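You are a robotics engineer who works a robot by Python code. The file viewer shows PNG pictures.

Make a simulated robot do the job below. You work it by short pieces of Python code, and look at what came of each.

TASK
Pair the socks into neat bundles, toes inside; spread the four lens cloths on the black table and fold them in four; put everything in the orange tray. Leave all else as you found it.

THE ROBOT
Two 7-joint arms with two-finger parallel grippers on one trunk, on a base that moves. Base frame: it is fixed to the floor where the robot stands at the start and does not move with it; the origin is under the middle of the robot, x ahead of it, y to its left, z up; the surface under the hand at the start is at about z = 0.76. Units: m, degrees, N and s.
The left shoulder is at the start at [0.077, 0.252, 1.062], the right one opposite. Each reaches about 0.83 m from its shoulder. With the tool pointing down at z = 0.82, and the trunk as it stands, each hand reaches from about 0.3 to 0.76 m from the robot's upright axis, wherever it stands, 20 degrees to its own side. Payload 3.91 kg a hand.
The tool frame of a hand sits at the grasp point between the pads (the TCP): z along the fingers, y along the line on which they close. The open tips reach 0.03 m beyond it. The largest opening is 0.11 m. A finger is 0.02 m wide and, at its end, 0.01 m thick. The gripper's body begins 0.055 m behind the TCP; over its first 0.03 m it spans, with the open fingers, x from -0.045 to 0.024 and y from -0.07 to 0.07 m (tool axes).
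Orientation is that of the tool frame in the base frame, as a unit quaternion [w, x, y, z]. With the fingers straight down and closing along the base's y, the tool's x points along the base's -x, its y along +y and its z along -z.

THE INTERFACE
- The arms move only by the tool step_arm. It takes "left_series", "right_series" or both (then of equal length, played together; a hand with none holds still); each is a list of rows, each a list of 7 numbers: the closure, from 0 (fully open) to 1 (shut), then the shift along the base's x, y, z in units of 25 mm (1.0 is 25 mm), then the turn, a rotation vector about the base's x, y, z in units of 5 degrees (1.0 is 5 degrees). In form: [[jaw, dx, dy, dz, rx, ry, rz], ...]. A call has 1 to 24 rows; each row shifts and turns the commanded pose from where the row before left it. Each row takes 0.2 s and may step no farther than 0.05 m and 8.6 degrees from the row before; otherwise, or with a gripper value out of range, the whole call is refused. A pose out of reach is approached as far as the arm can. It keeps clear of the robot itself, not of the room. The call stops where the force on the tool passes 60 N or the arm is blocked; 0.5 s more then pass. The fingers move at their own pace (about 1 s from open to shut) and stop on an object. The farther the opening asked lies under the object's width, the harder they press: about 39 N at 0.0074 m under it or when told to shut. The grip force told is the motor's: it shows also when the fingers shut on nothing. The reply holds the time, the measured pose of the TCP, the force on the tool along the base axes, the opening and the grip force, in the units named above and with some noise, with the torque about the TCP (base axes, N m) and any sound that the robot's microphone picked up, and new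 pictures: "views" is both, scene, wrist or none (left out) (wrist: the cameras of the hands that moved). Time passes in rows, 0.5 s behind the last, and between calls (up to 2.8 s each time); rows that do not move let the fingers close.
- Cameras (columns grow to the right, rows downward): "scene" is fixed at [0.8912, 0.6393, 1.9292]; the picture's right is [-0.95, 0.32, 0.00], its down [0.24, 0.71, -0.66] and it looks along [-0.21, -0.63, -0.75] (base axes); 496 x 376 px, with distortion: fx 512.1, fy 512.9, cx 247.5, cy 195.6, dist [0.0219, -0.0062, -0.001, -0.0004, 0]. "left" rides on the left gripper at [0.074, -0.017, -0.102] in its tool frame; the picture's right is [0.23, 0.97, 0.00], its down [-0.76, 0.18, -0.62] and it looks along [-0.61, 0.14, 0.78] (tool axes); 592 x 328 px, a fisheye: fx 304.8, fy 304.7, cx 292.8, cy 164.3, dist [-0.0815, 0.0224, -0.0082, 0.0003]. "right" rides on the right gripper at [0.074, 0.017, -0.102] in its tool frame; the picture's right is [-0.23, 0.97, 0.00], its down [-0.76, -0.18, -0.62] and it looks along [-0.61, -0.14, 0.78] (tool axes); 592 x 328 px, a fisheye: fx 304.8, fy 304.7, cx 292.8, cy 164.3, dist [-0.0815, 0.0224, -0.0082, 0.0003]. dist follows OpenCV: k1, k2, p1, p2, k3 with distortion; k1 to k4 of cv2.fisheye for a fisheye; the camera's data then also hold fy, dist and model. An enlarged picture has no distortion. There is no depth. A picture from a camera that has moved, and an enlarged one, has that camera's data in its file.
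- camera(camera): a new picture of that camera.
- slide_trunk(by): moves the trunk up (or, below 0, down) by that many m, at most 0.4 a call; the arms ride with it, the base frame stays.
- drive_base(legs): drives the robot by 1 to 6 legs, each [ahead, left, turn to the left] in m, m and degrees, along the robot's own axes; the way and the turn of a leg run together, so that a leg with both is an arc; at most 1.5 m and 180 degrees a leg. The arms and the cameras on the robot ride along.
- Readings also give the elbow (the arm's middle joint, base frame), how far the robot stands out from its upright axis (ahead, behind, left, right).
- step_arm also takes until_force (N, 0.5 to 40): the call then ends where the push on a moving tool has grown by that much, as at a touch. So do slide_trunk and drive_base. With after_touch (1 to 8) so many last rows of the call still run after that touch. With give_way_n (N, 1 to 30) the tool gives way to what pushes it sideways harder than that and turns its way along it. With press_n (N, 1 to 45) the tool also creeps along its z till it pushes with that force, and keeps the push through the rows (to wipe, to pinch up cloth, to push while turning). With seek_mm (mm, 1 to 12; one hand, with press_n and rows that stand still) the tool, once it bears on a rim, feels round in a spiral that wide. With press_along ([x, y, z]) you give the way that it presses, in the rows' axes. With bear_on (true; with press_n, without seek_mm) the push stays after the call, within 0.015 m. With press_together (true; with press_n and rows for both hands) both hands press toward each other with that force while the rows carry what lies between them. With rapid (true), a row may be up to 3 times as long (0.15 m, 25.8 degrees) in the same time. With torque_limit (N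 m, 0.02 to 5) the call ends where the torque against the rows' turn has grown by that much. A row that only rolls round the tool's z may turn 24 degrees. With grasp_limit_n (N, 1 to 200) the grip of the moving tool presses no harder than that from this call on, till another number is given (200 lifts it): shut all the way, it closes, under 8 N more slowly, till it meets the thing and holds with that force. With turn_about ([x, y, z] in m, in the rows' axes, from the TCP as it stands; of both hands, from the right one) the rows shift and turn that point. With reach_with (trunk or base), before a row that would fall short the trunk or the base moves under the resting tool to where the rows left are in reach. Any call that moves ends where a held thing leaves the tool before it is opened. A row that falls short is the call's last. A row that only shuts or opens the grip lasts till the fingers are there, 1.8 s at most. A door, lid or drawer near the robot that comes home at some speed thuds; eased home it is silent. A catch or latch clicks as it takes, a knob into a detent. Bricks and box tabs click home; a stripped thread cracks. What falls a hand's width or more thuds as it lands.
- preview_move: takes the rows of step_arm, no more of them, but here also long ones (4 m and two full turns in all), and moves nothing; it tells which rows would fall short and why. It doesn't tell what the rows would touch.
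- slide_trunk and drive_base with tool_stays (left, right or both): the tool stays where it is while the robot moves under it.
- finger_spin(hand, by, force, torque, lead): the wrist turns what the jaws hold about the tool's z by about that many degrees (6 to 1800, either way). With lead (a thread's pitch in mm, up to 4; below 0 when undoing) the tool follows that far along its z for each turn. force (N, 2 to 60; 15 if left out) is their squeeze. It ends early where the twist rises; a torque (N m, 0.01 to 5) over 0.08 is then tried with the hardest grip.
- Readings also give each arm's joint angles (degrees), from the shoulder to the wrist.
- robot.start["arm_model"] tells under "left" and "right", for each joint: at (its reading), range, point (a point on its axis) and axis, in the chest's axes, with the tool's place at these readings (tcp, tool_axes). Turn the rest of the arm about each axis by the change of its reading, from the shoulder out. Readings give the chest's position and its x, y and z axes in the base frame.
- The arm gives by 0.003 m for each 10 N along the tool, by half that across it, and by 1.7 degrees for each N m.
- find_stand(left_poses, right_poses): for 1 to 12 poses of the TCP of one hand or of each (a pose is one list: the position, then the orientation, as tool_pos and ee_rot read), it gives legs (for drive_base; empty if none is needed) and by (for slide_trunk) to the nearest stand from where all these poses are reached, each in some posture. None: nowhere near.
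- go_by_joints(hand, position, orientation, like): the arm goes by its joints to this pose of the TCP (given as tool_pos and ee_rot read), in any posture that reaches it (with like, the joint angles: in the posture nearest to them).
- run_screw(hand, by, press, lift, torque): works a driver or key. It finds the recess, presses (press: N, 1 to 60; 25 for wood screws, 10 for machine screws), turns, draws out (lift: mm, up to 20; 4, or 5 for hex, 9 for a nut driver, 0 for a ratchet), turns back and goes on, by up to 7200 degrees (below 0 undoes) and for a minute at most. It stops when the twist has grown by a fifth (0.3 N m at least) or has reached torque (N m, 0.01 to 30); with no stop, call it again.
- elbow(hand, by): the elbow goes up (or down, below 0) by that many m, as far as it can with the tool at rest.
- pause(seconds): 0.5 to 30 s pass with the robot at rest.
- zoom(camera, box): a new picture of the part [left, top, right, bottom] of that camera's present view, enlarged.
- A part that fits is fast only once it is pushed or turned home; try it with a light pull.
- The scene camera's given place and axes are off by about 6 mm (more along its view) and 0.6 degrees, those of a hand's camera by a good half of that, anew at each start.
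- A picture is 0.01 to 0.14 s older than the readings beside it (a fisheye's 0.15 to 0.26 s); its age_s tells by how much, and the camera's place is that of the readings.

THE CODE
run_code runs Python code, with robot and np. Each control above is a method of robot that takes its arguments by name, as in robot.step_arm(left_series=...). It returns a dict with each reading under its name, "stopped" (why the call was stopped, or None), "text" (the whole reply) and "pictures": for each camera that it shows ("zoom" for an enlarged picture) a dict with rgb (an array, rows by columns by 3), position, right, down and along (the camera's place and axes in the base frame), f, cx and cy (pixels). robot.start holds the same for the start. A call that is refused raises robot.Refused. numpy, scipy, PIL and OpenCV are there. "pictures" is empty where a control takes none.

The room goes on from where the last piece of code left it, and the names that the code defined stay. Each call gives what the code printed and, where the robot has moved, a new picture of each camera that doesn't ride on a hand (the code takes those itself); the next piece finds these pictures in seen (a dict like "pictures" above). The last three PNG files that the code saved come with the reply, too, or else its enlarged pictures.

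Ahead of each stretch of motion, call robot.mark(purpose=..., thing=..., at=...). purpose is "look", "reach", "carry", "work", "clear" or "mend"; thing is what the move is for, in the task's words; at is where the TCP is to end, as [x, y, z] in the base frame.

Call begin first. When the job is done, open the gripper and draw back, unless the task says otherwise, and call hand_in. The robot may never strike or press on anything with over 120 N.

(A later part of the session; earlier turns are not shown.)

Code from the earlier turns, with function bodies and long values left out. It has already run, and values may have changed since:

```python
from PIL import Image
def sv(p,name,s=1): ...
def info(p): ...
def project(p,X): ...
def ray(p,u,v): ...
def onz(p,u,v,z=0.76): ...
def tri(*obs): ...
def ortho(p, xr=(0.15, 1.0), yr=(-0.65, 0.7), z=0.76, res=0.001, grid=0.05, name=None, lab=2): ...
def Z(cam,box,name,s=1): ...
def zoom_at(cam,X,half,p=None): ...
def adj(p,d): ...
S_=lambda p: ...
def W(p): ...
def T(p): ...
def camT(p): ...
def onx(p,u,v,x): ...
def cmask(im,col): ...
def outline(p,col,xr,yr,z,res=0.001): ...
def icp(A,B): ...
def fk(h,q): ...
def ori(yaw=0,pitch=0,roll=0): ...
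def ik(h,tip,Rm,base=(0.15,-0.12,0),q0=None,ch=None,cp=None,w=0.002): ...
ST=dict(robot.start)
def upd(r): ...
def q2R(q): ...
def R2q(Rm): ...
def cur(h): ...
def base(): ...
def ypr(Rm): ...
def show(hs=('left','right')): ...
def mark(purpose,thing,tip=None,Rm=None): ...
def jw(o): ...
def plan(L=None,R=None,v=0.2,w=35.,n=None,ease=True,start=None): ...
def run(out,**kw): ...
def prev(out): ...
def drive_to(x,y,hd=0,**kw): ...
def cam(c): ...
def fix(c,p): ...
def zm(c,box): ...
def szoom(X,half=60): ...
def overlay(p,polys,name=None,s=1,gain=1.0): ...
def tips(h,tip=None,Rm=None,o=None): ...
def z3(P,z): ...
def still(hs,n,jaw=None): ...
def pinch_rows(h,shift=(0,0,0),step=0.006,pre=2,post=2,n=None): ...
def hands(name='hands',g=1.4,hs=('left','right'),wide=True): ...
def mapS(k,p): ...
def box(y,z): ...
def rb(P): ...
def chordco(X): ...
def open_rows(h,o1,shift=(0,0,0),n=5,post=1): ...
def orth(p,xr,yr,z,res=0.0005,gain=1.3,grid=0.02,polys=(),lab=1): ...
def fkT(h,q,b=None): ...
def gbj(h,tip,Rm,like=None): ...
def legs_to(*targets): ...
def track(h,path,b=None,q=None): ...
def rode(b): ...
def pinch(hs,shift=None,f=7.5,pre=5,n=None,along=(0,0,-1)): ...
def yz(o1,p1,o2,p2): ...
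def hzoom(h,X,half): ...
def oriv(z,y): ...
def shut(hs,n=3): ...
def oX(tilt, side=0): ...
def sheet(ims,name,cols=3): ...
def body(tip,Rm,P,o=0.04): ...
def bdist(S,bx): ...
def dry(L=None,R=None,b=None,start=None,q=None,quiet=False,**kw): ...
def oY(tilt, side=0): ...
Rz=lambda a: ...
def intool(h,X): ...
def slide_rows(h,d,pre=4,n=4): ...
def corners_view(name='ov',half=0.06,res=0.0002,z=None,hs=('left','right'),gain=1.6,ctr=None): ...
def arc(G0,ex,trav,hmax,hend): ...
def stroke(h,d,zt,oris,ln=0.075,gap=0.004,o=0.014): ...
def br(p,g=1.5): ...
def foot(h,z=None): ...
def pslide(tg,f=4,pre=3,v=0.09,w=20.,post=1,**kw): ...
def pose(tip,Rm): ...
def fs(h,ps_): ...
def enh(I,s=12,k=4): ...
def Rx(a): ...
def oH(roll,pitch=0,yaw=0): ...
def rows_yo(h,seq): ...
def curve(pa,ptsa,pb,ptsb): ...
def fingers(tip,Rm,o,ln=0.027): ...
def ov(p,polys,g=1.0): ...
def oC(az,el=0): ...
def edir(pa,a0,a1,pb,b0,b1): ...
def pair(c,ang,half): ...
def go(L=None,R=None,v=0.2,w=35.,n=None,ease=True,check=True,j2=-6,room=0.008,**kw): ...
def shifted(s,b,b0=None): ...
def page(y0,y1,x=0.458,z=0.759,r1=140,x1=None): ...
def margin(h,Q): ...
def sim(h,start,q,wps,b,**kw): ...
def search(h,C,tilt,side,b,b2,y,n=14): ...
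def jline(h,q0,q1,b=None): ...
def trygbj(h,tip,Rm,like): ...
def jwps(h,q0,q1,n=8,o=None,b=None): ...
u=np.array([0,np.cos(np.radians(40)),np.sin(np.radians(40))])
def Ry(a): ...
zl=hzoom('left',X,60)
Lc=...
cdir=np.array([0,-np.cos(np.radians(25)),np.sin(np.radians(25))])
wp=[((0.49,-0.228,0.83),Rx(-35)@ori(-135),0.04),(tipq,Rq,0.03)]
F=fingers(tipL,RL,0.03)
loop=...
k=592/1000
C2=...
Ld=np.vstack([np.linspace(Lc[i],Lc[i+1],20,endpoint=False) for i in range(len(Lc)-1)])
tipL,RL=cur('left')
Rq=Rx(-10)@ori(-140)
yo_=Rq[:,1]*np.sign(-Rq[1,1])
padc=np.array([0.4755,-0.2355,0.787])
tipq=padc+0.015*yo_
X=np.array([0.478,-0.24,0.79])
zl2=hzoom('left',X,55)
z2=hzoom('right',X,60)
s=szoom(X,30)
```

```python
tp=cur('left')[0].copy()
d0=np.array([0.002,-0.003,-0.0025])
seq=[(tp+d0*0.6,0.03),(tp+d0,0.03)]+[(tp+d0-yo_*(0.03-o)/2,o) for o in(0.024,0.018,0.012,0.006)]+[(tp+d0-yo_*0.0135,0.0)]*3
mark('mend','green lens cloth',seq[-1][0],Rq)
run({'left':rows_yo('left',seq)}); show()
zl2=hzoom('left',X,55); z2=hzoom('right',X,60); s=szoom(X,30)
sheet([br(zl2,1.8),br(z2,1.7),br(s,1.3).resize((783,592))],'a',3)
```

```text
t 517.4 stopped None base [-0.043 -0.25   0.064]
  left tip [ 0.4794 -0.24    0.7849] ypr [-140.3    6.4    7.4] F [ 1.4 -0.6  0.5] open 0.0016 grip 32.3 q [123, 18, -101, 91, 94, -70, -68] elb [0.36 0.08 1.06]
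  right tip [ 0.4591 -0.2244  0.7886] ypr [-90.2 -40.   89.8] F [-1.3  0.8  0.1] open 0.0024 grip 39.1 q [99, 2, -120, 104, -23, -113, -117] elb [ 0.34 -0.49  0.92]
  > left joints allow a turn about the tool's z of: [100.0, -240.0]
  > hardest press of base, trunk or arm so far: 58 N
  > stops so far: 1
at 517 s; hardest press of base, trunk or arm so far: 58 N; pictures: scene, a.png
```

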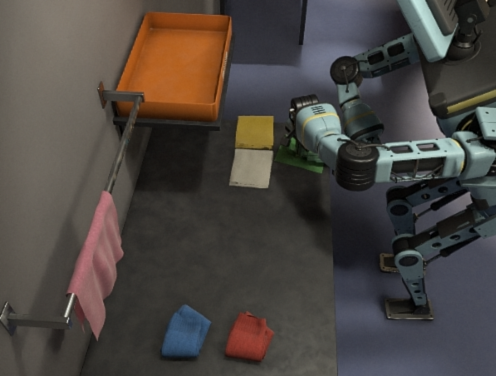

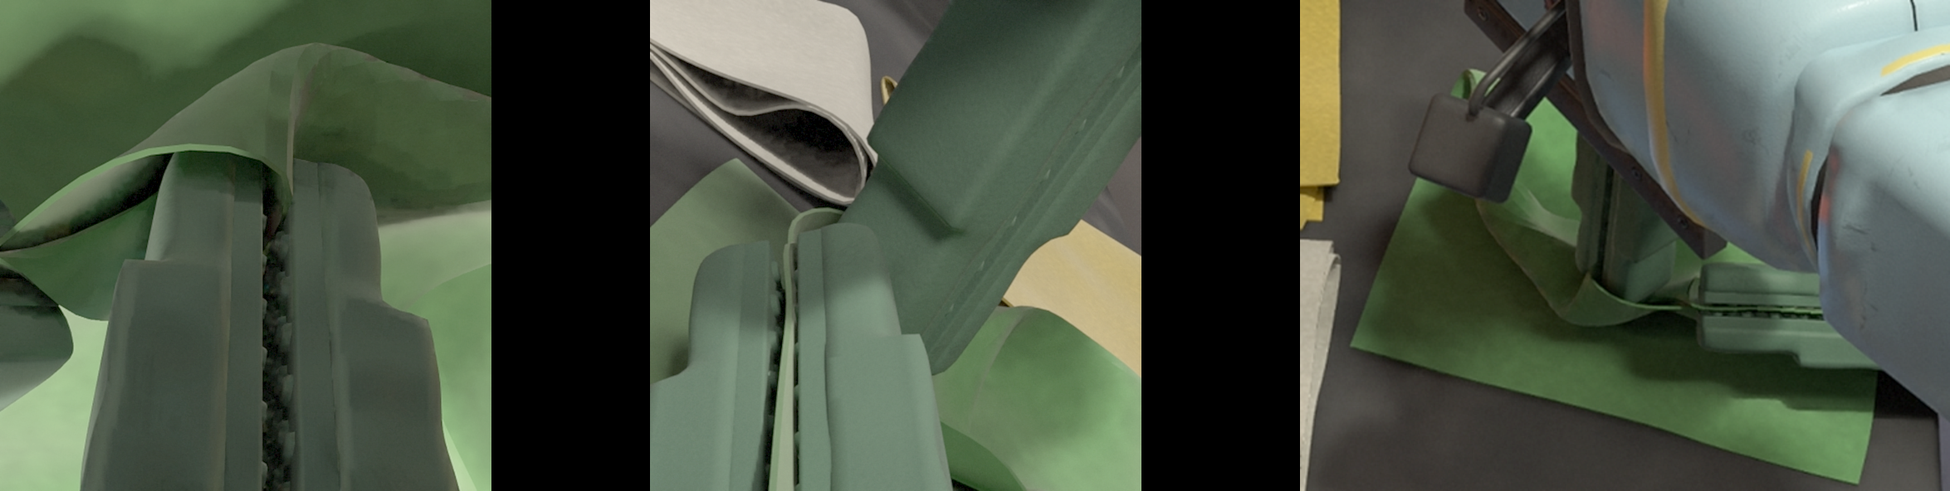

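```python
r0=cur('right')[0].copy(); r1=np.array([0.459,-0.262,0.835])
Rw=[];Lw=[]
for f,off,yw,tl in((1/3,(0.029,-0.013,0.001),-95,12),(2/3,(0.039,-0.006,0.005),-50,16),(1,(0.046,0,0.007),-3,20)):
    pr=r0+(r1-r0)*f; Rw.append((pr,oH(140-30*f))); Lw.append((pr+np.array(off),Rx(-tl)@ori(yw)))
d=dry(L=Lw,R=Rw,v=0.05,w=40); print(d['q'])
```

```text
left n 20 err 0.0002 min [123, 17, -101, 86, 94, -70, -69] max [128, 19, -100, 90, 105, -63, 61] elb [0.36 0.08 1.09] {}
right n 20 err 0.0 min [98, 2, -120, 104, -29, -113, -116] max [99, 12, -113, 116, -23, -112, -97] elb [ 0.33 -0.55  0.92] {'table': -0.009}
   hand-hand 0.034
{'left': array([ 128.181 ,   18.5824, -100.7736,   86.2709,  105.0204,  -63.3557,   60.9381]), 'right': array([  97.8917,   12.3487, -112.6624,  116.433 ,  -29.4416, -112.2327,  -97.023 ])}
at 517 s; hardest press of base, trunk or arm so far: 58 N; pictures: none, as the robot has not moved
```

```python
mark('mend','green lens cloth',Lw[-1][0],Lw[-1][1])
go(L=Lw,R=Rw,v=0.05,w=40); show()
X=np.array([0.50,-0.28,0.81])
zl2=cam('left'); z2=hzoom('right',X,100); s=szoom(X,40)
sheet([br(zl2,1.8),br(z2,1.7),br(s,1.3).resize((783,592))],'a',3)
```

```text
t 521.8 stopped None base [-0.043 -0.25   0.064]
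  left tip [ 0.5038 -0.2621  0.8419] ypr [ -3.    1.2 -19.7] F [0.8 0.9 0.4] open 0.0016 grip 32.5 q [129, 19, -101, 87, 105, -63, 61] elb [0.36 0.08 1.09]
  right tip [ 0.4595 -0.2622  0.8349] ypr [-89.8 -69.6  90.4] F [-0.4  0.1  0.3] open 0.0024 grip 39.7 q [78, 16, -93, 116, -46, -100, -115] elb [ 0.27 -0.57  0.83]
  > left joints allow a turn about the tool's z of: [230.0, -140.0]
  > right joints allow a turn about the tool's z of: [310.0, -80.0]
  > hardest press of base, trunk or arm so far: 58 N
  > stops so far: 1
at 522 s; hardest press of base, trunk or arm so far: 58 N; pictures: scene, a.png
```

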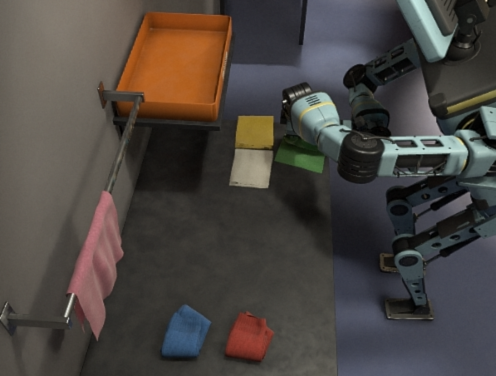

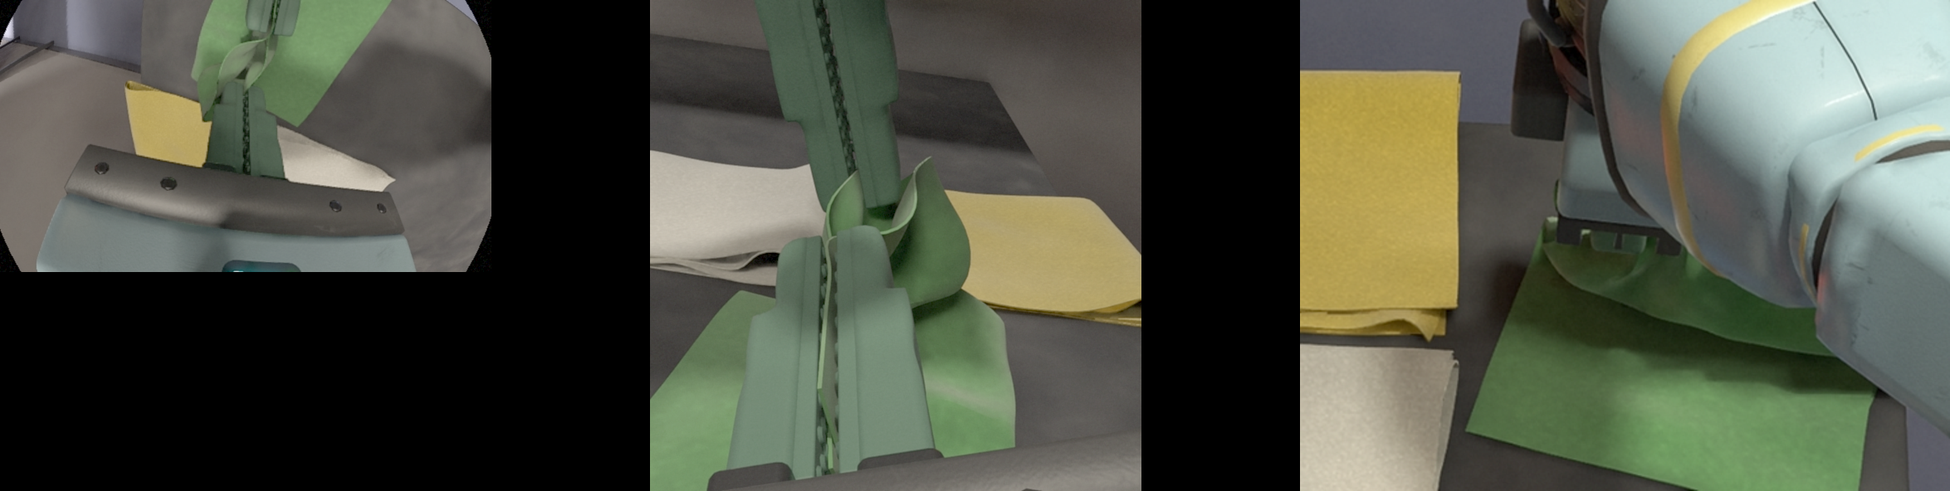

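```python
def two(pr,roll,tl,yw=8,dx=0.048): 
    pr=np.array(pr,float); return (pr+np.array([dx,0,0.007]),Rx(-tl)@ori(yw)),(pr,oH(roll))
A=[two((0.459,-0.268,0.89),98,12),two((0.459,-0.262,0.955),92,8)]
B=[two((0.459,-0.30,0.915),88,6),two((0.459,-0.328,0.872),86,6),two((0.459,-0.305,0.85),100,14),two((0.460,-0.27,0.822),120,30),two((0.461,-0.245,0.792),138,42)]
d=dry(L=[a[0] for a in A],R=[a[1] for a in A],v=0.1); d2=dry(L=[a[0] for a in B],R=[a[1] for a in B],v=0.1,**d); print(d2['q'])
```

```text
left n 9 err 0.0001 min [129, 10, -101, 76, 105, -82, 61] max [142, 19, -99, 87, 114, -63, 73] elb [0.35 0.03 1.17] {}
right n 9 err 0.0001 min [78, 13, -94, 116, -46, -104, -115] max [82, 17, -80, 128, -38, -99, -112] elb [ 0.29 -0.55  0.85] {}
   hand-hand 0.064
left n 15 err 0.0001 min [114, -1, -103, 68, 107, -82, 54] max [142, 31, -95, 90, 114, -46, 74] elb [0.33 0.15 1.02] {}
right n 15 err 0.0001 min [74, 13, -100, 108, -47, -104, -134] max [82, 28, -80, 131, -38, -94, -98] elb [ 0.27 -0.55  0.83] {'table': -0.006}
   hand-hand 0.068
{'left': array([114.0534,  30.9396, -95.3412,  89.7572, 110.8618, -46.1621,  54.3423]), 'right': array([  79.0929,   13.3606,  -99.6661,  107.7506,  -45.4397,  -99.6972, -134.3781])}
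at 522 s; hardest press of base, trunk or arm so far: 58 N; pictures: none, as the robot has not moved
```

```python
mark('mend','green lens cloth',A[-1][1][0],A[-1][1][1])
go(L=[a[0] for a in A],R=[a[1] for a in A],v=0.1); show()
X=np.array([0.47,-0.25,0.84])
zl2=cam('left'); z2=cam('right'); s=szoom(X,55)
sheet([br(zl2,1.8),br(z2,1.7),br(s,1.3).resize((783,592))],'a',3)
```

```text
t 524.3 stopped None base [-0.043 -0.25   0.064]
  left tip [ 0.5074 -0.2629  0.9622] ypr [ 8.  -1.4 -8.2] F [-0.3  0.7 -0.3] open 0.0016 grip 32.8 q [142, 11, -98, 76, 114, -83, 72] elb [0.35 0.03 1.17]
  right tip [ 0.4598 -0.2612  0.9554] ypr [-96.6 -88.5  83.3] F [ 0.  -0.1  0.5] open 0.0024 grip 39.1 q [79, 12, -77, 128, -40, -102, -118] elb [ 0.28 -0.54  0.84]
  > left joints allow a turn about the tool's z of: [240.0, -120.0]
  > right joints allow a turn about the tool's z of: [180.0, -70.0]
  > hardest press of base, trunk or arm so far: 58 N
  > stops so far: 1
at 525 s; hardest press of base, trunk or arm so far: 58 N; pictures: scene, a.png
```

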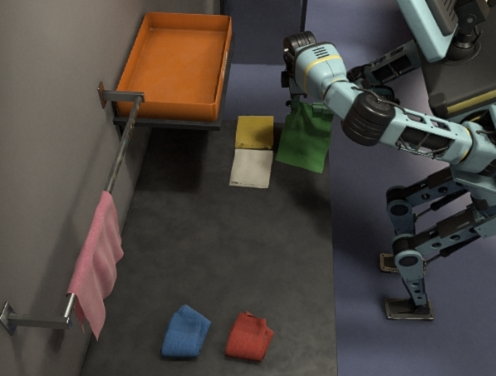

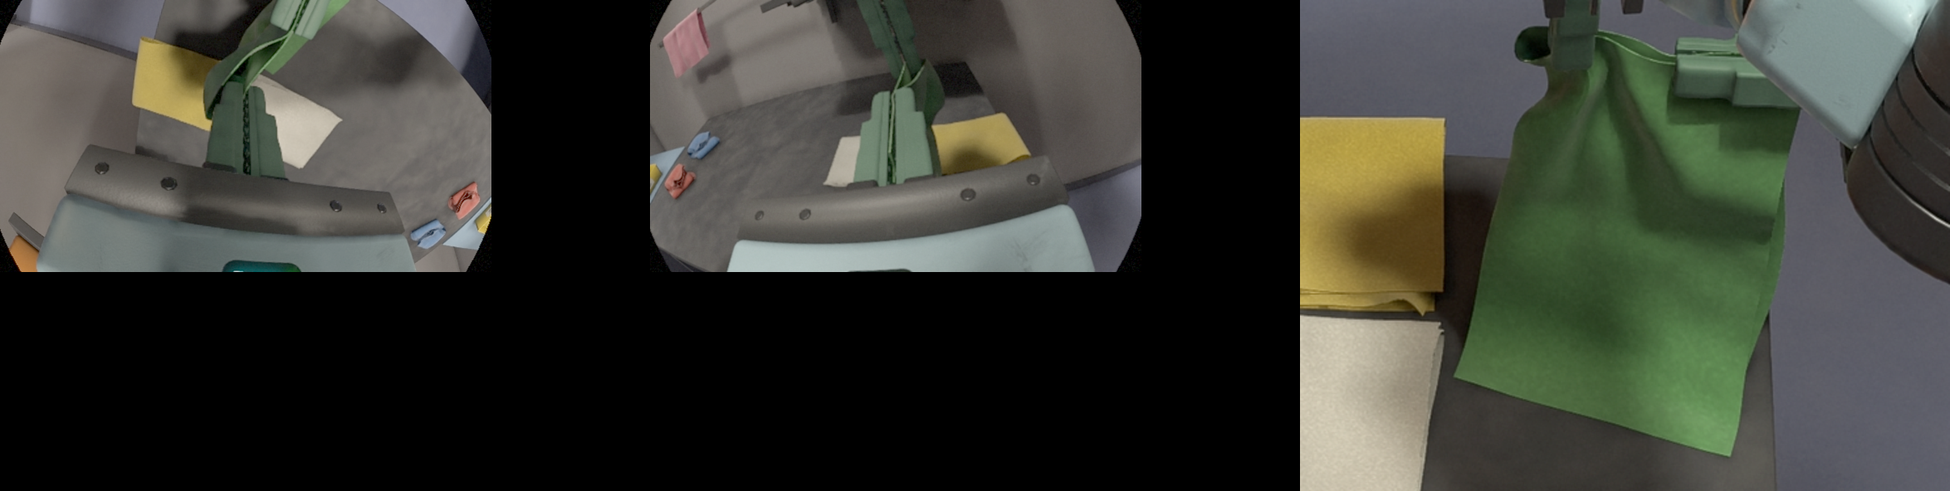

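```python
k=496/650
for nm,(u_,v_) in (('far',(1455-1300,377)),('near',(1731-1300,456))): print(nm,onz(s,u_*k,v_*k,0.762).round(4))
s2=szoom(np.array([0.49,-0.262,0.95]),28); zl=hzoom('left',np.array([0.50,-0.265,0.955]),75); zr=hzoom('right',np.array([0.50,-0.265,0.955]),60)
sheet([br(s2,1.3).resize((783,592)),br(zl,1.8),br(zr,1.7)],'a',3)
```

```text
far [ 0.5557 -0.2239  0.762 ]
near [ 0.4074 -0.1771  0.762 ]
at 525 s; hardest press of base, trunk or arm so far: 58 N; pictures: a.png
```

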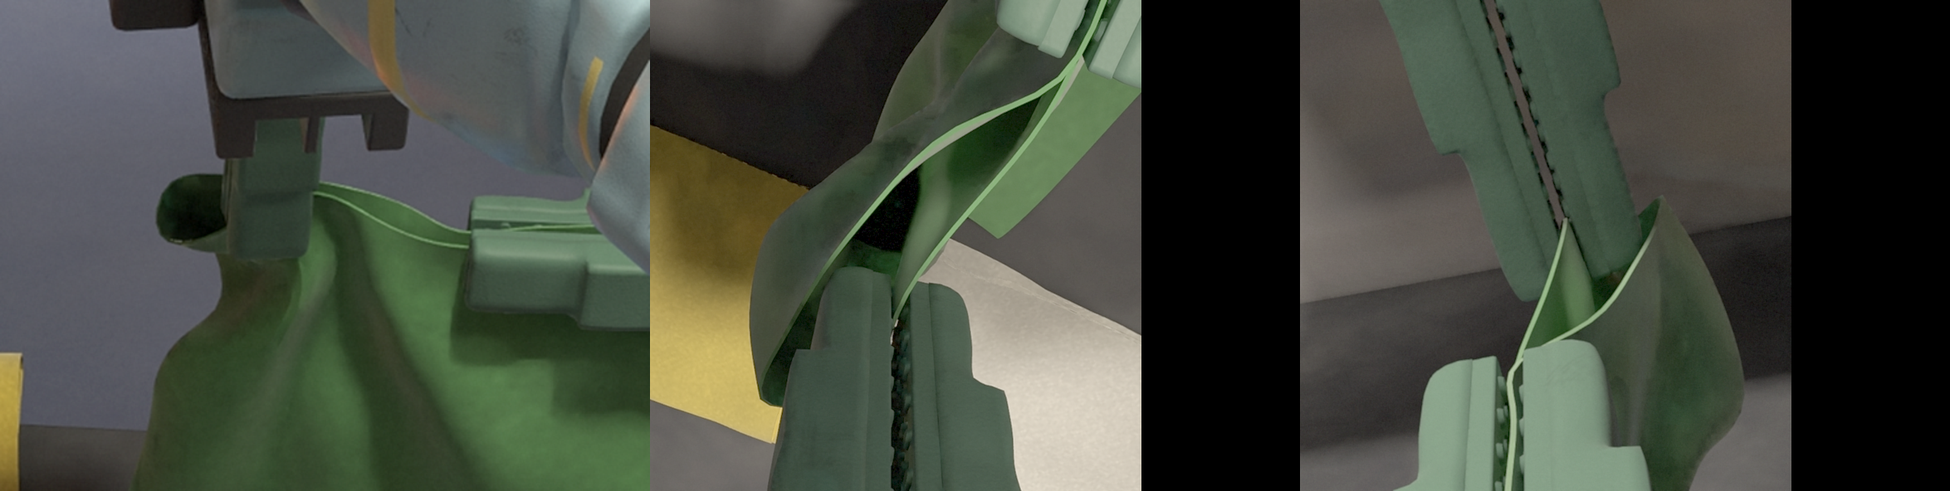

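```python
print(onx(zr,319,265,0.4975).round(4),onx(zr,265,434,0.459).round(4),onx(zr,436,238,0.535).round(4))
print(tri((zr,319,265),(s2,(315)*496/650,195*496/650)))
print(tri((zr,265,434),(s2,(470)*496/650,240*496/650)))
print(tri((zr,436,238),(s2,(157)*496/650,215*496/650)))
```

```text
[ 0.4975 -0.27    0.9635] [ 0.459  -0.262   0.9611] [ 0.535  -0.2879  0.9491]
(array([ 0.4965, -0.2695,  0.9632]), [0.0008, 0.0008])
(array([ 0.457 , -0.2607,  0.9601]), [0.0023, 0.0023])
(array([ 0.5372, -0.2857,  0.9448]), [0.0039, 0.0039])
at 525 s; hardest press of base, trunk or arm so far: 58 N; pictures: none, as the robot has not moved
```

```python
def two(pr,roll,tl,yw=6,dx=0.049): 
    pr=np.array(pr,float); return (pr+np.array([dx,0.008,0.002]),Rx(-tl)@ori(yw)),(pr,oH(roll))
B=[two((0.459,-0.305,0.962),88,8),two((0.459,-0.33,0.925),85,8),two((0.459,-0.34,0.878),86,10)]
d=dry(L=[a[0] for a in B],R=[a[1] for a in B],v=0.08)
mark('work','green lens cloth',B[-1][1][0],B[-1][1][1])
go(L=[a[0] for a in B],R=[a[1] for a in B],v=0.08); show()
X=np.array([0.47,-0.27,0.80])
zl2=cam('left'); z2=cam('right'); s=szoom(X,45)
sheet([br(zl2,1.8),br(z2,1.7),orth(s,(0.36,0.60),(-0.42,-0.12),0.76,res=0.0005)],'a',3)
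```

```text
left n 11 err 0.0002 min [134, 0, -102, 68, 109, -83, 70] max [142, 10, -98, 76, 114, -74, 72] elb [ 0.36 -0.02  1.12] {}
right n 11 err 0.0001 min [69, 13, -79, 128, -47, -102, -117] max [79, 30, -74, 136, -38, -91, -100] elb [ 0.22 -0.64  0.82] {}
   hand-hand 0.067
t 527.4 stopped None base [-0.043 -0.25   0.064]
  left tip [ 0.5078 -0.3316  0.8802] ypr [ 6.2 -0.7 -9.7] F [0.4 0.5 0.3] open 0.0016 grip 32.8 q [135, 1, -102, 70, 110, -74, 73] elb [ 0.36 -0.02  1.12]
  right tip [ 0.4588 -0.3405  0.8784] ypr [ 87.9 -86.  -92.4] F [-0.4  0.2  0.4] open 0.0024 grip 39.4 q [70, 30, -79, 132, -46, -91, -101] elb [ 0.22 -0.64  0.82]
  > left joints allow a turn about the tool's z of: [240.0, -110.0]
  > right joints allow a turn about the tool's z of: [250.0, -100.0]
  > hardest press of base, trunk or arm so far: 58 N
  > stops so far: 1
at 527 s; hardest press of base, trunk or arm so far: 58 N; pictures: scene, a.png
```

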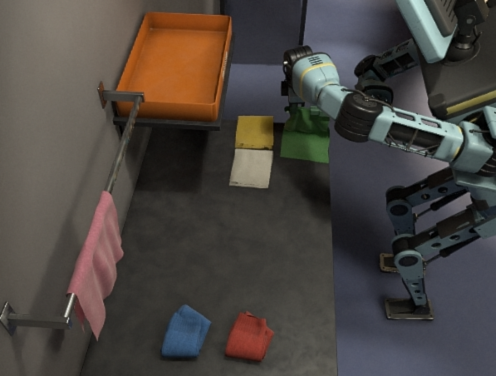

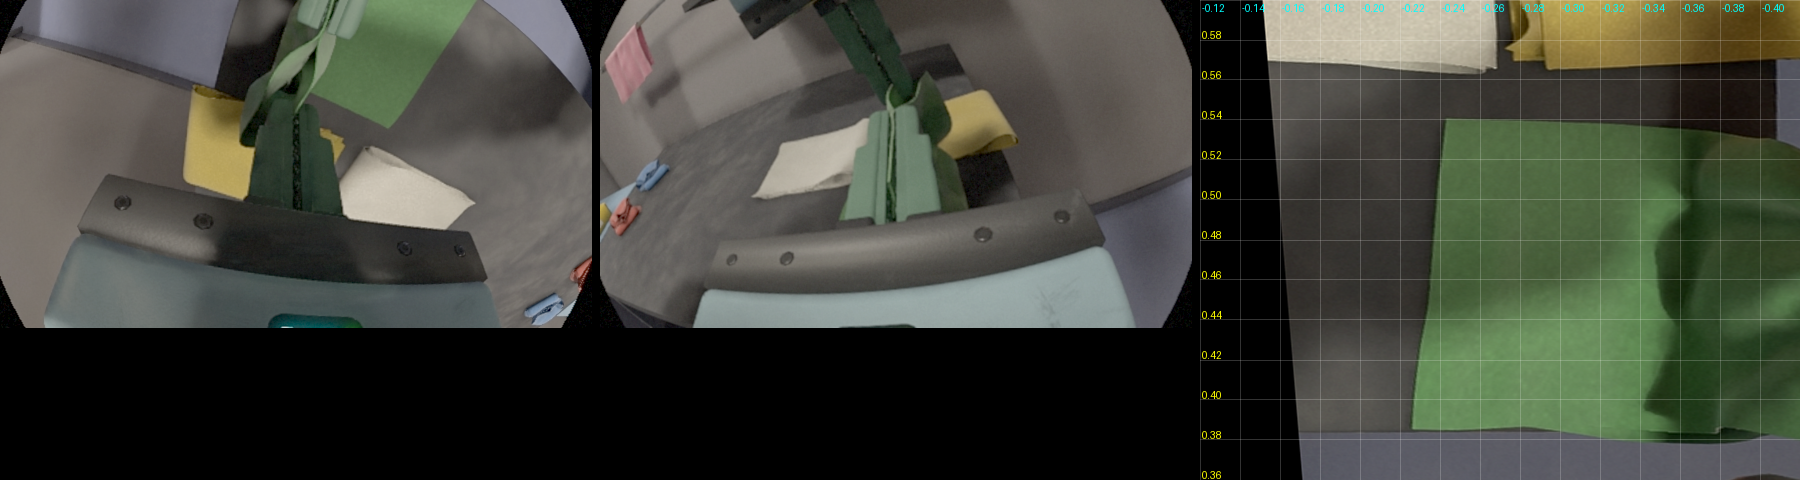

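```python
def two(pr,roll,tl,yw=6,dx=0.049,dy=0.008,dz=0.002): 
    pr=np.array(pr,float); return (pr+np.array([dx,dy,dz]),Rx(-tl)@ori(yw)),(pr,oH(roll))
B=[two((0.460,-0.315,0.853),100,16),two((0.461,-0.282,0.822),120,30,dy=0.006),two((0.462,-0.252,0.789),140,45,yw=4,dy=0.003)]
d=dry(L=[a[0] for a in B],R=[a[1] for a in B],v=0.08)
mark('work','green lens cloth',B[-1][1][0],B[-1][1][1])
go(L=[a[0] for a in B],R=[a[1] for a in B],v=0.08); show()
X=np.array([0.50,-0.28,0.78])
zl2=hzoom('left',X,130); z2=hzoom('right',X,110); s=szoom(X,45)
sheet([br(zl2,1.8),br(z2,1.7),orth(s,(0.36,0.60),(-0.42,-0.16),0.76,res=0.00045)],'a',3)
```

```text
left n 10 err 0.0001 min [111, 0, -102, 70, 107, -74, 47] max [134, 31, -94, 89, 112, -45, 72] elb [0.33 0.15 1.  ] {}
right n 10 err 0.0001 min [69, 15, -96, 108, -49, -96, -139] max [75, 30, -79, 131, -47, -90, -100] elb [ 0.26 -0.56  0.82] {'table': -0.008}
   hand-hand 0.067
t 529.9 stopped None base [-0.043 -0.25   0.064]
  left tip [ 0.5115 -0.2488  0.7907] ypr [  2.7  -2.8 -45.2] F [1.5 1.6 0.8] open 0.0016 grip 31.8 q [111, 32, -93, 89, 112, -45, 46] elb [0.33 0.15 1.  ]
  right tip [ 0.4623 -0.2518  0.7887] ypr [-90.2 -39.9  90. ] F [-0.2 -0.4  0.6] open 0.0024 grip 38.6 q [75, 15, -96, 108, -48, -97, -139] elb [ 0.26 -0.56  0.82]
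  > left joints allow a turn about the tool's z of: [220.0, -150.0]
  > right joints allow a turn about the tool's z of: [330.0, -60.0]
  > hardest press of base, trunk or arm so far: 58 N
  > stops so far: 1
at 530 s; hardest press of base, trunk or arm so far: 58 N; pictures: scene, a.png
```

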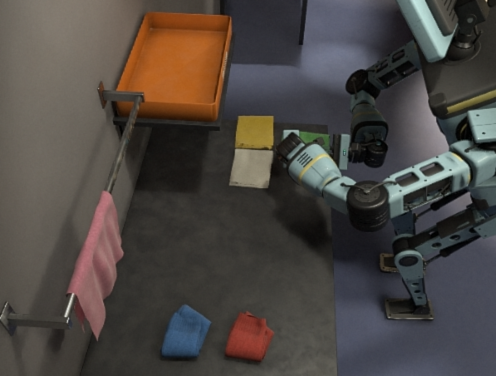

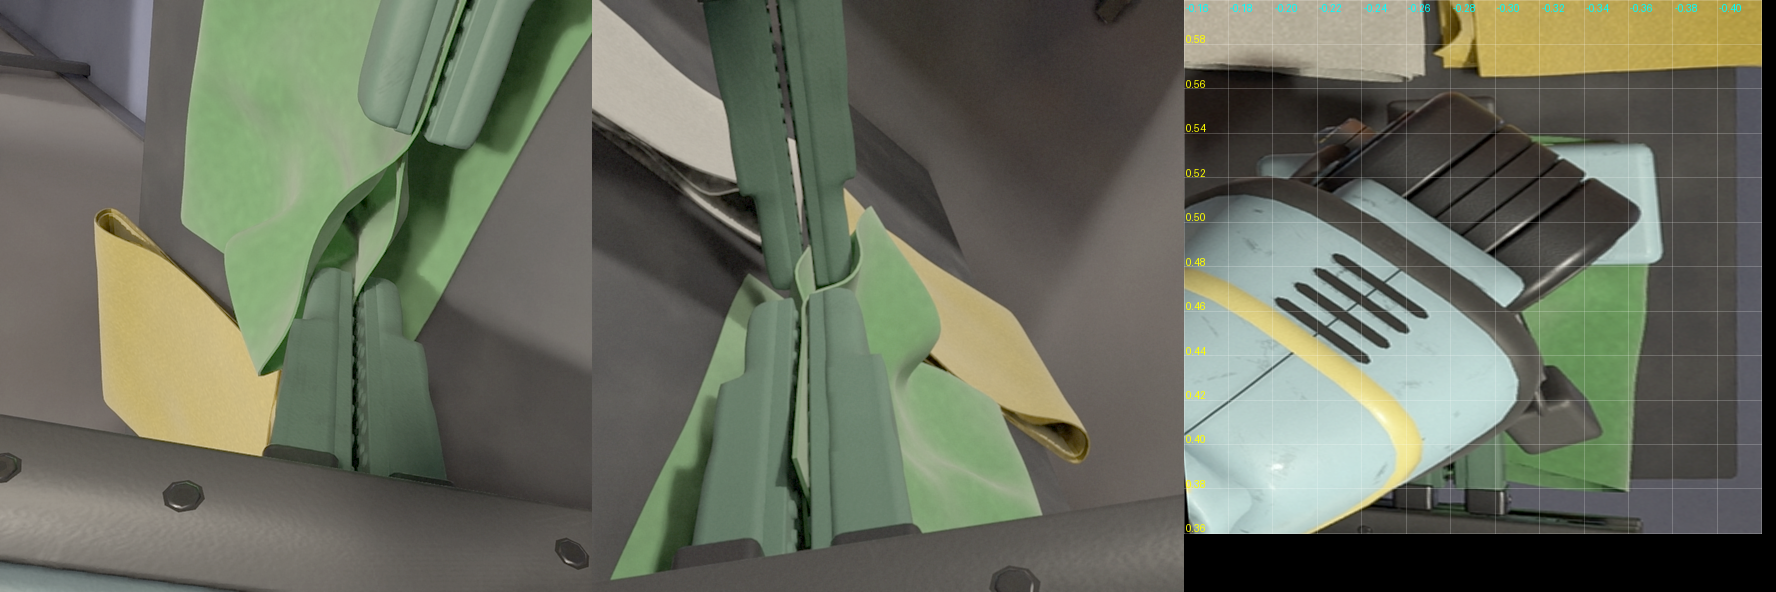

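```python
tp,RL=cur('left'); tp=tp.copy()
seq=[(tp,0.012)]*2+[(tp+np.array(d_),0.012) for d_ in((0.004,0,-0.002),(0.011,0.001,-0.003),(0.017,0.005,-0.002),(0.02,0.014,0.005),(0.02,0.03,0.02),(0.018,0.05,0.04),(0.016,0.06,0.05))]
mark('clear','green lens cloth',seq[-1][0],RL)
run({'left':rows_yo('left',seq)}); show()
zl2=cam('left'); z2=hzoom('right',X,110); s=szoom(X,45)
sheet([br(zl2,1.8),br(z2,1.7),orth(s,(0.36,0.60),(-0.42,-0.16),0.76,res=0.00045)],'a',3)
```

```text
t 532.5 stopped None base [-0.043 -0.25   0.064]
  left tip [ 0.5271 -0.1885  0.8414] ypr [  2.7  -2.7 -45.2] F [1.4 1.7 0.4] open 0.0116 grip 0.1 q [115, 39, -89, 89, 118, -53, 42] elb [0.31 0.19 1.02]
  right tip [ 0.4622 -0.2519  0.7889] ypr [-90.3 -39.9  89.9] F [-0.2 -0.4  0.7] open 0.0024 grip 38.7 q [76, 15, -96, 108, -48, -97, -139] elb [ 0.26 -0.56  0.82]
  > left joints allow a turn about the tool's z of: [220.0, -160.0]
  > hardest press of base, trunk or arm so far: 58 N
  > stops so far: 1
at 533 s; hardest press of base, trunk or arm so far: 58 N; pictures: scene, a.png
```

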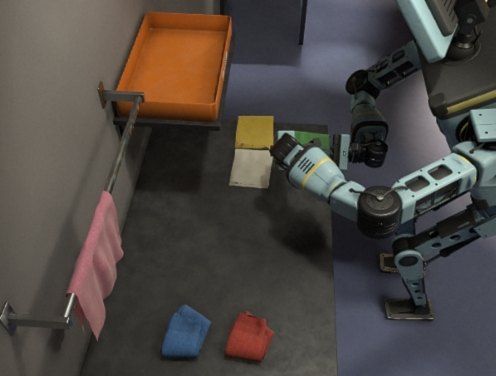

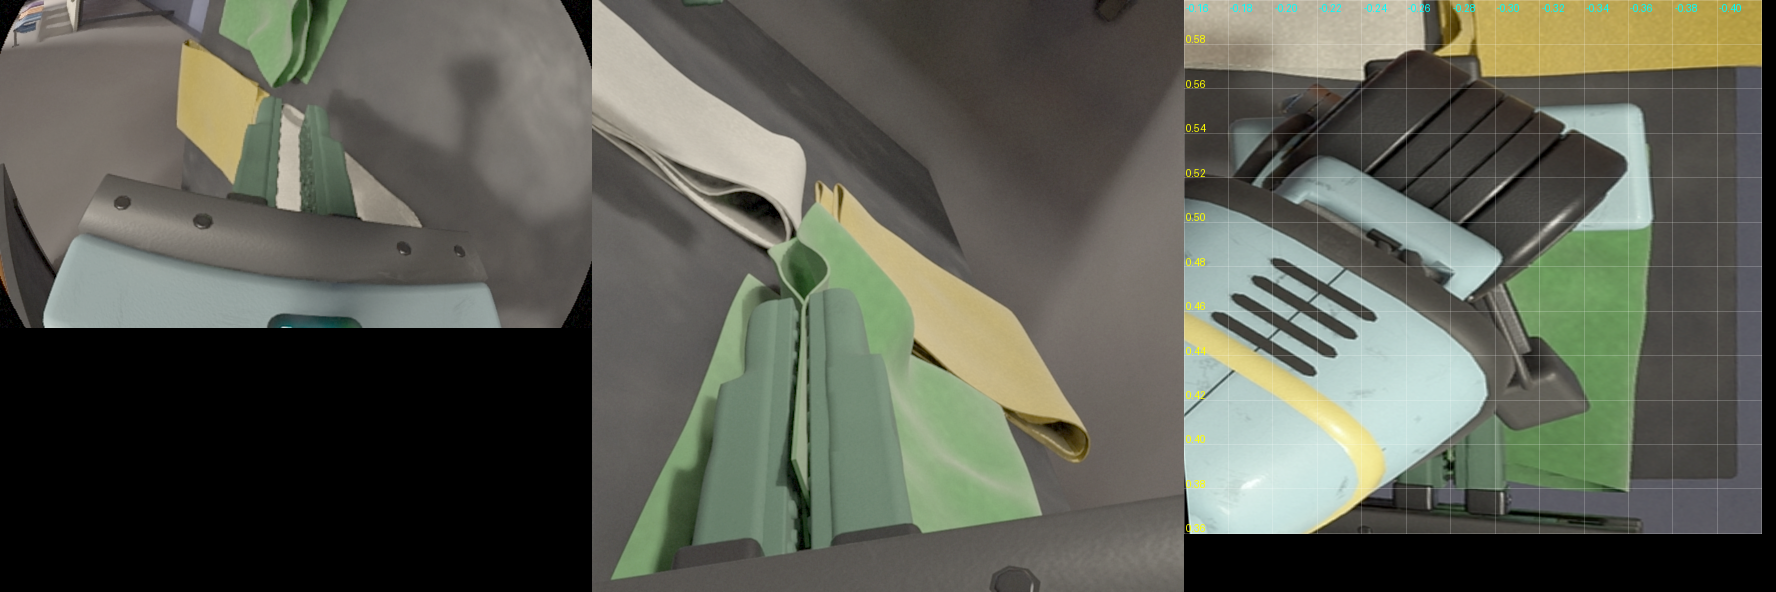

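```python
p0=cur('right')[0].copy()
Rw=[(p0+0.02*u,oH(140),0.014),(p0+0.05*u,oH(140),0.014),((0.42,-0.225,0.875),oH(115),0.014),((0.39,-0.27,0.93),oH(85),0.02)]
Lw=[((0.527,-0.17,0.85),Rx(-40)@ori(-10),0.012),((0.52,-0.13,0.865),Rx(-30)@ori(-35),0.02),((0.505,-0.10,0.87),Rx(-18)@ori(-65),0.035),((0.49,-0.10,0.865),oY(5,-8),0.05)]
d=dry(L=Lw,R=Rw,v=0.13,w=45); print(d['q'])
mark('clear','green lens cloth',Rw[-1][0],Rw[-1][1])
run({'right':rows_yo('right',[(p0,0.014)]*3)})
go(L=Lw,R=Rw,v=0.13,w=45); show()
X=np.array([0.47,-0.29,0.77])
zl2=hzoom('left',X,90); s=szoom(X,45)
sheet([br(zl2,1.6).rotate(180),br(s,1.3).resize((783,592)),orth(s,(0.36,0.60),(-0.42,-0.16),0.76,res=0.00042)],'a',3)
```

```text
left n 15 err 0.0002 min [114, 38, -94, 89, 93, -79, -27] max [128, 42, -89, 103, 118, -53, 41] elb [0.31 0.19 1.09] {}
right n 15 err 0.0001 min [68, 9, -96, 107, -55, -105, -143] max [77, 15, -83, 135, -46, -97, -116] elb [ 0.23 -0.54  0.8 ] {'table': -0.009}
   hand-hand 0.123
{'left': array([127.9025,  39.6782, -94.0496, 103.457 ,  93.2687, -79.1935, -26.7422]), 'right': array([  68.0594,   11.9274,  -82.9424,  135.3888,  -54.7723, -104.7387, -116.0373])}
t 537.1 stopped None base [-0.043 -0.25   0.064]
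  left tip [ 0.4901 -0.0996  0.8651] ypr [-90.7   7.9   5.2] F [0.8 0.8 0.5] open 0.0497 grip 0.0 q [128, 40, -94, 104, 93, -80, -27] elb [0.31 0.19 1.08]
  right tip [ 0.3895 -0.2703  0.93  ] ypr [ 85.5 -85.1 -94.6] F [-0.4 -0.1  0.4] open 0.0203 grip 0.1 q [61, 10, -78, 135, -58, -99, -121] elb [ 0.2  -0.53  0.77]
  > left joints allow a turn about the tool's z of: [140.0, -200.0]
  > right joints allow a turn about the tool's z of: [210.0, -60.0]
  > hardest press of base, trunk or arm so far: 58 N
  > stops so far: 1
at 537 s; hardest press of base, trunk or arm so far: 58 N; pictures: scene, a.png
```

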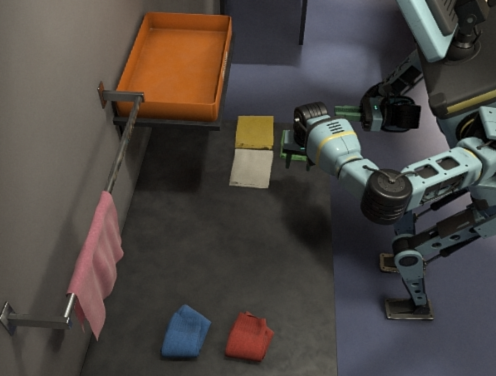

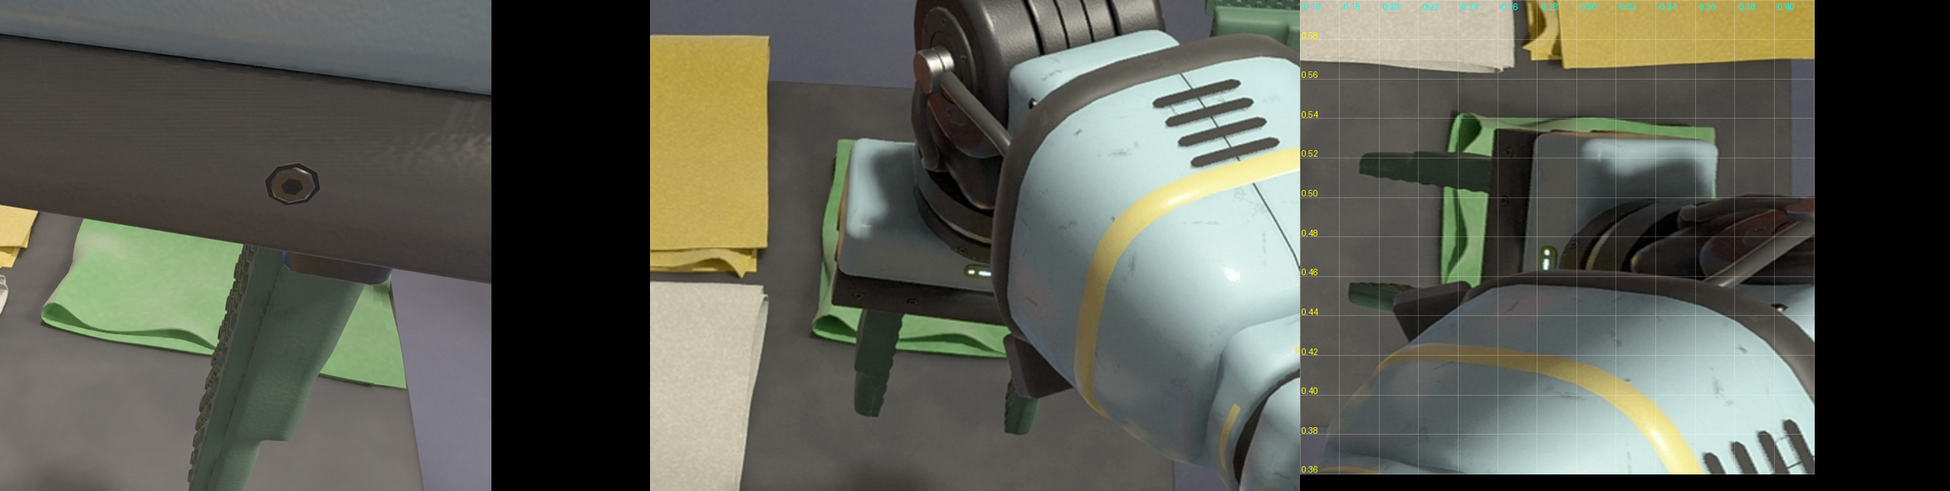

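```python
zr=hzoom('right',np.array([0.49,-0.29,0.77]),110)
mark('reach','green lens cloth',(0.463,-0.268,0.772),oY(3,-5))
go(L=[((0.468,-0.24,0.815),oY(3,-6),0.05),((0.463,-0.268,0.773),oY(1,-4),0.05)],v=0.16)
mark('carry','green lens cloth',(0.472,-0.008,0.768),ori(-86))
pslide({'left':[((0.465,-0.14),Rx(-2)@ori(-88)),((0.472,-0.008),ori(-86))]},f=3.5,v=0.11); show(['left'])
s=szoom(np.array([0.47,-0.05,0.77]),60)
sheet([br(zr,1.6),br(s,1.3).resize((783,592))],'a',2)
```

```text
t 543.4 stopped None base [-0.043 -0.25   0.064]
  left tip [ 0.4724 -0.0081  0.7675] ypr [-85.8  -0.1  -0.1] F [ 0.3 -0.4  2.7] open 0.0497 grip 0.3 q [119, 48, -99, 103, 86, -80, -30] elb [0.28 0.23 1.04]
  > left joints allow a turn about the tool's z of: [140.0, -200.0]
  > hardest press of base, trunk or arm so far: 58 N
  > stops so far: 1
at 543 s; hardest press of base, trunk or arm so far: 58 N; pictures: scene, a.png
```

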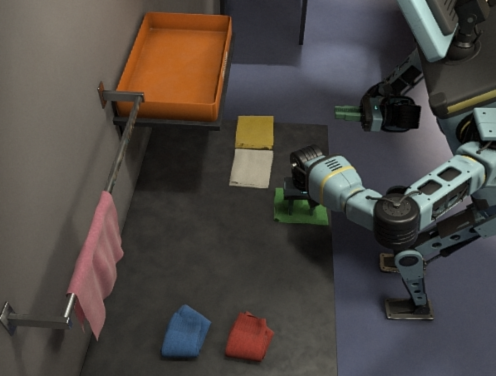

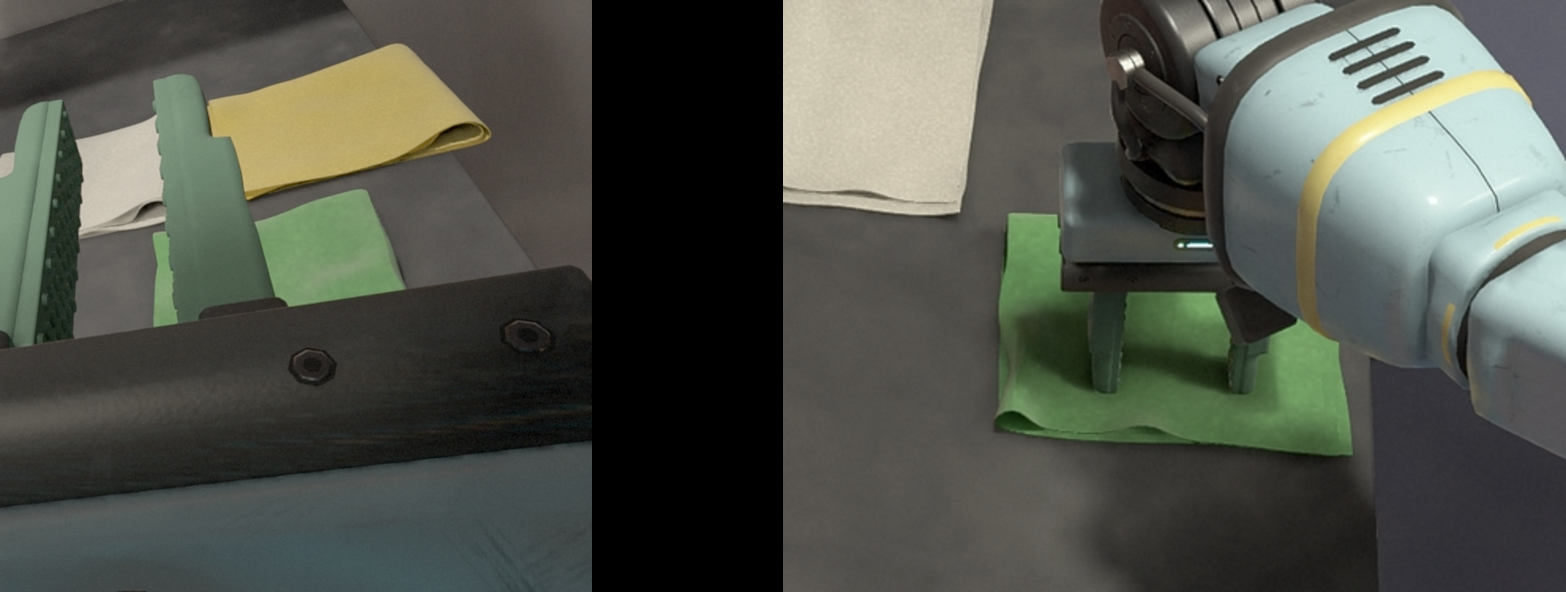

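```python
zr=hzoom('right',np.array([0.88,0.41,1.07]),45); s=szoom(np.array([0.88,0.41,1.07]),110)
sheet([br(zr,1.4),br(s,1.3).resize((783,592))],'a',2)
```

```text
at 543 s; hardest press of base, trunk or arm so far: 58 N; pictures: a.png
```

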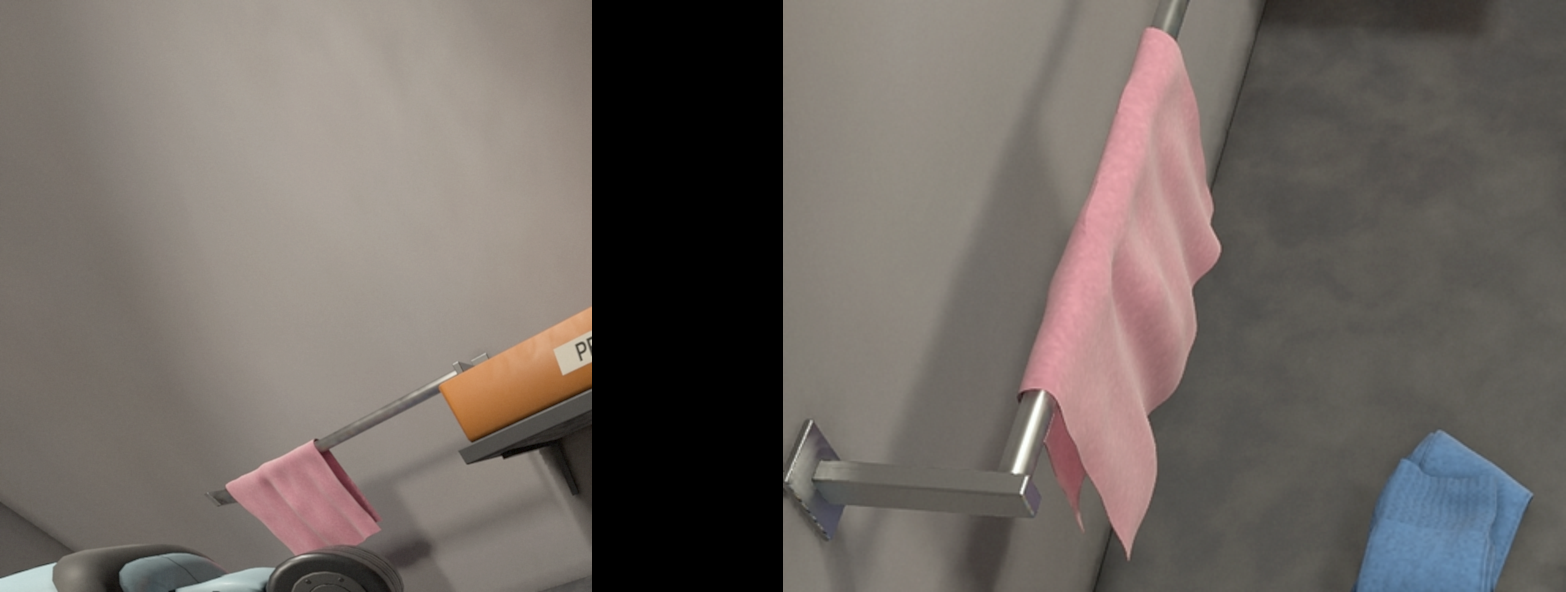

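```python
RgL=oY(135,-15); RgR=oX(135,15)
qR0=np.array([112,26,-105,75,-70,-70,44.]); qL0=qR0*np.array([1,1,1,1,-1,1,-1])
for bb in((0.15,0.35,0),(0.15,0.34,8),(0.17,0.35,0)):
    for h,tp,Rm,q0 in(('left',(0.878,0.512,1.02),RgL,qL0),('right',(0.878,0.313,1.035),RgR,qR0)):
        q,e,P=ik(h,tp,Rm,bb,q0); print(bb,h,q.round(),round(e,4),'elb',P[3].round(2),'wr',P[5].round(2))
b0=base()
qr=np.array(ST['right_joint angles'],float)
for rel in((0.58,-0.05,1.05),(0.60,-0.05,1.10),(0.62,-0.05,1.02)):
    tp=np.array([b0[0]+rel[0],b0[1]+rel[1],rel[2]])
    q,e,P=ik('right',tp,RgR,b0,np.array([105,35,-112,110,-65,-80,40.])); print(rel,q.round(),round(e,4),P[3].round(2)); jline('right',qr,q)
d=dry(R=[((0.45,-0.29,0.98),oH(45,-20)),((0.54,-0.30,1.03),RgR)],L=[((0.475,-0.01,0.83),oY(10)),((0.52,-0.05,0.92),oY(70,-10)),((0.54,-0.09,1.02),RgL)]  [1:],v=0.2,w=45); print(d['q'])
```

```text
(0.15, 0.35, 0) left [ 92.  32. -75.  77. -94. -54.  48.] 0.0 elb [0.49 0.76 0.92] wr [0.73 0.57 0.87]
(0.15, 0.35, 0) right [105.  18. -95.  72. -75. -66.  37.] 0.0 elb [0.54 0.03 0.97] wr [0.73 0.26 0.88]
(0.15, 0.34, 8) left [ 98.  20. -83.  65. -95. -56.  55.] 0.0 elb [0.47 0.73 0.94] wr [0.73 0.57 0.87]
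(0.15, 0.34, 8) right [108.  29. -99.  82. -69. -72.  33.] 0.0 elb [0.57 0.01 0.98] wr [0.73 0.26 0.88]
(0.17, 0.35, 0) left [ 93.  35. -78.  83. -90. -57.  44.] 0.0 elb [0.5  0.77 0.93] wr [0.73 0.57 0.87]
(0.17, 0.35, 0) right [ 109.   19. -101.   78.  -69.  -71.   35.] 0.0 elb [0.56 0.02 0.98] wr [0.73 0.26 0.88]
(0.58, -0.05, 1.05) [ 107.   31. -102.  111.  -68.  -80.   14.] 0.0 [ 0.32 -0.65  0.98]
right {'shelf': 0.17, 'wall': 0.444, 'table': 0.071, 'rail': 0.482} [[0.39, -0.27, 0.93], [0.41, -0.26, 0.95], [0.43, -0.26, 0.96], [0.46, -0.26, 0.98], [0.48, -0.27, 1.0], [0.51, -0.28, 1.02], [0.54, -0.3, 1.05]]
(0.6, -0.05, 1.1) [110.  32. -95. 110. -63. -73.  13.] 0.0 [ 0.33 -0.65  0.99]
right {'shelf': 0.144, 'wall': 0.424, 'table': 0.1, 'rail': 0.454} [[0.39, -0.27, 0.93], [0.42, -0.26, 0.95], [0.44, -0.26, 0.98], [0.47, -0.26, 1.0], [0.5, -0.27, 1.03], [0.53, -0.28, 1.06], [0.56, -0.3, 1.1]]
(0.62, -0.05, 1.02) [ 106.   28. -103.   99.  -70.  -79.   23.] 0.0 [ 0.33 -0.63  0.97]
right {'shelf': 0.144, 'wall': 0.404, 'table': 0.036, 'rail': 0.465} [[0.39, -0.27, 0.93], [0.41, -0.26, 0.94], [0.44, -0.25, 0.95], [0.47, -0.25, 0.96], [0.5, -0.26, 0.98], [0.54, -0.28, 0.99], [0.58, -0.3, 1.02]]
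left n 18 err 0.0 min [101, 47, -99, 103, -79, -80, -29] max [123, 61, -97, 137, 85, -66, 27] elb [0.26 0.23 0.97] {}
right n 18 err 0.0001 min [61, 11, -78, 108, -88, -98, -120] max [73, 27, -63, 135, -59, -51, 10] elb [ 0.25 -0.63  0.84] {}
   hand-hand 0.147
{'left': array([100.6905,  47.7665, -98.5611, 112.391 , -78.9875, -74.1881,  27.3161]), 'right': array([ 73.2407,  26.8147, -63.3596, 108.0214, -88.4051, -50.5363,  10.15  ])}
at 543 s; hardest press of base, trunk or arm so far: 58 N; pictures: none, as the robot has not moved
```

```python
mark('reach','pink lens cloth',(0.874,0.512,1.0),RgL)
wl=[((0.475,-0.01,0.80),oY(4),0.045),((0.53,-0.05,0.91),oY(65,-8),0.03),((0.577,-0.088,1.0),RgL,0.02)]
d=dry(L=wl,v=0.2,w=42); print(d['q']['left'].round())
go(L=wl,v=0.2,w=42)
mark('reach','pink lens cloth',(0.874,0.313,1.015),RgR)
ok=trygbj('right',(0.577,-0.287,1.02),RgR,[106,27,-103,99,-70,-79,23]); show()
```

```text
left n 19 err 0.0 min [100, 44, -99, 102, -81, -80, -30] max [125, 58, -96, 134, 85, -67, 34] elb [0.27 0.21 0.96] {}
   hand-hand 0.111
[100.  44. -99. 102. -81. -73.  34.]
t 551.8 stopped None base [-0.043 -0.25   0.064]
  left tip [ 0.5768 -0.0882  0.998 ] ypr [-100.7  -10.9  133.6] F [4.  0.6 6.9] open 0.0197 grip 0.2 q [100, 44, -98, 103, -81, -73, 33] elb [0.27 0.21 0.96]
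  right tip [ 0.5771 -0.2865  1.0198] ypr [ 100.7  -10.5 -133.9] F [-0.8  0.5  0.6] open 0.0203 grip 0.0 q [63, 14, -46, 98, -108, -34, 20] elb [ 0.22 -0.56  0.79]
  > hardest press of base, trunk or arm so far: 58 N
  > stops so far: 1
at 552 s; hardest press of base, trunk or arm so far: 58 N; pictures: scene
```

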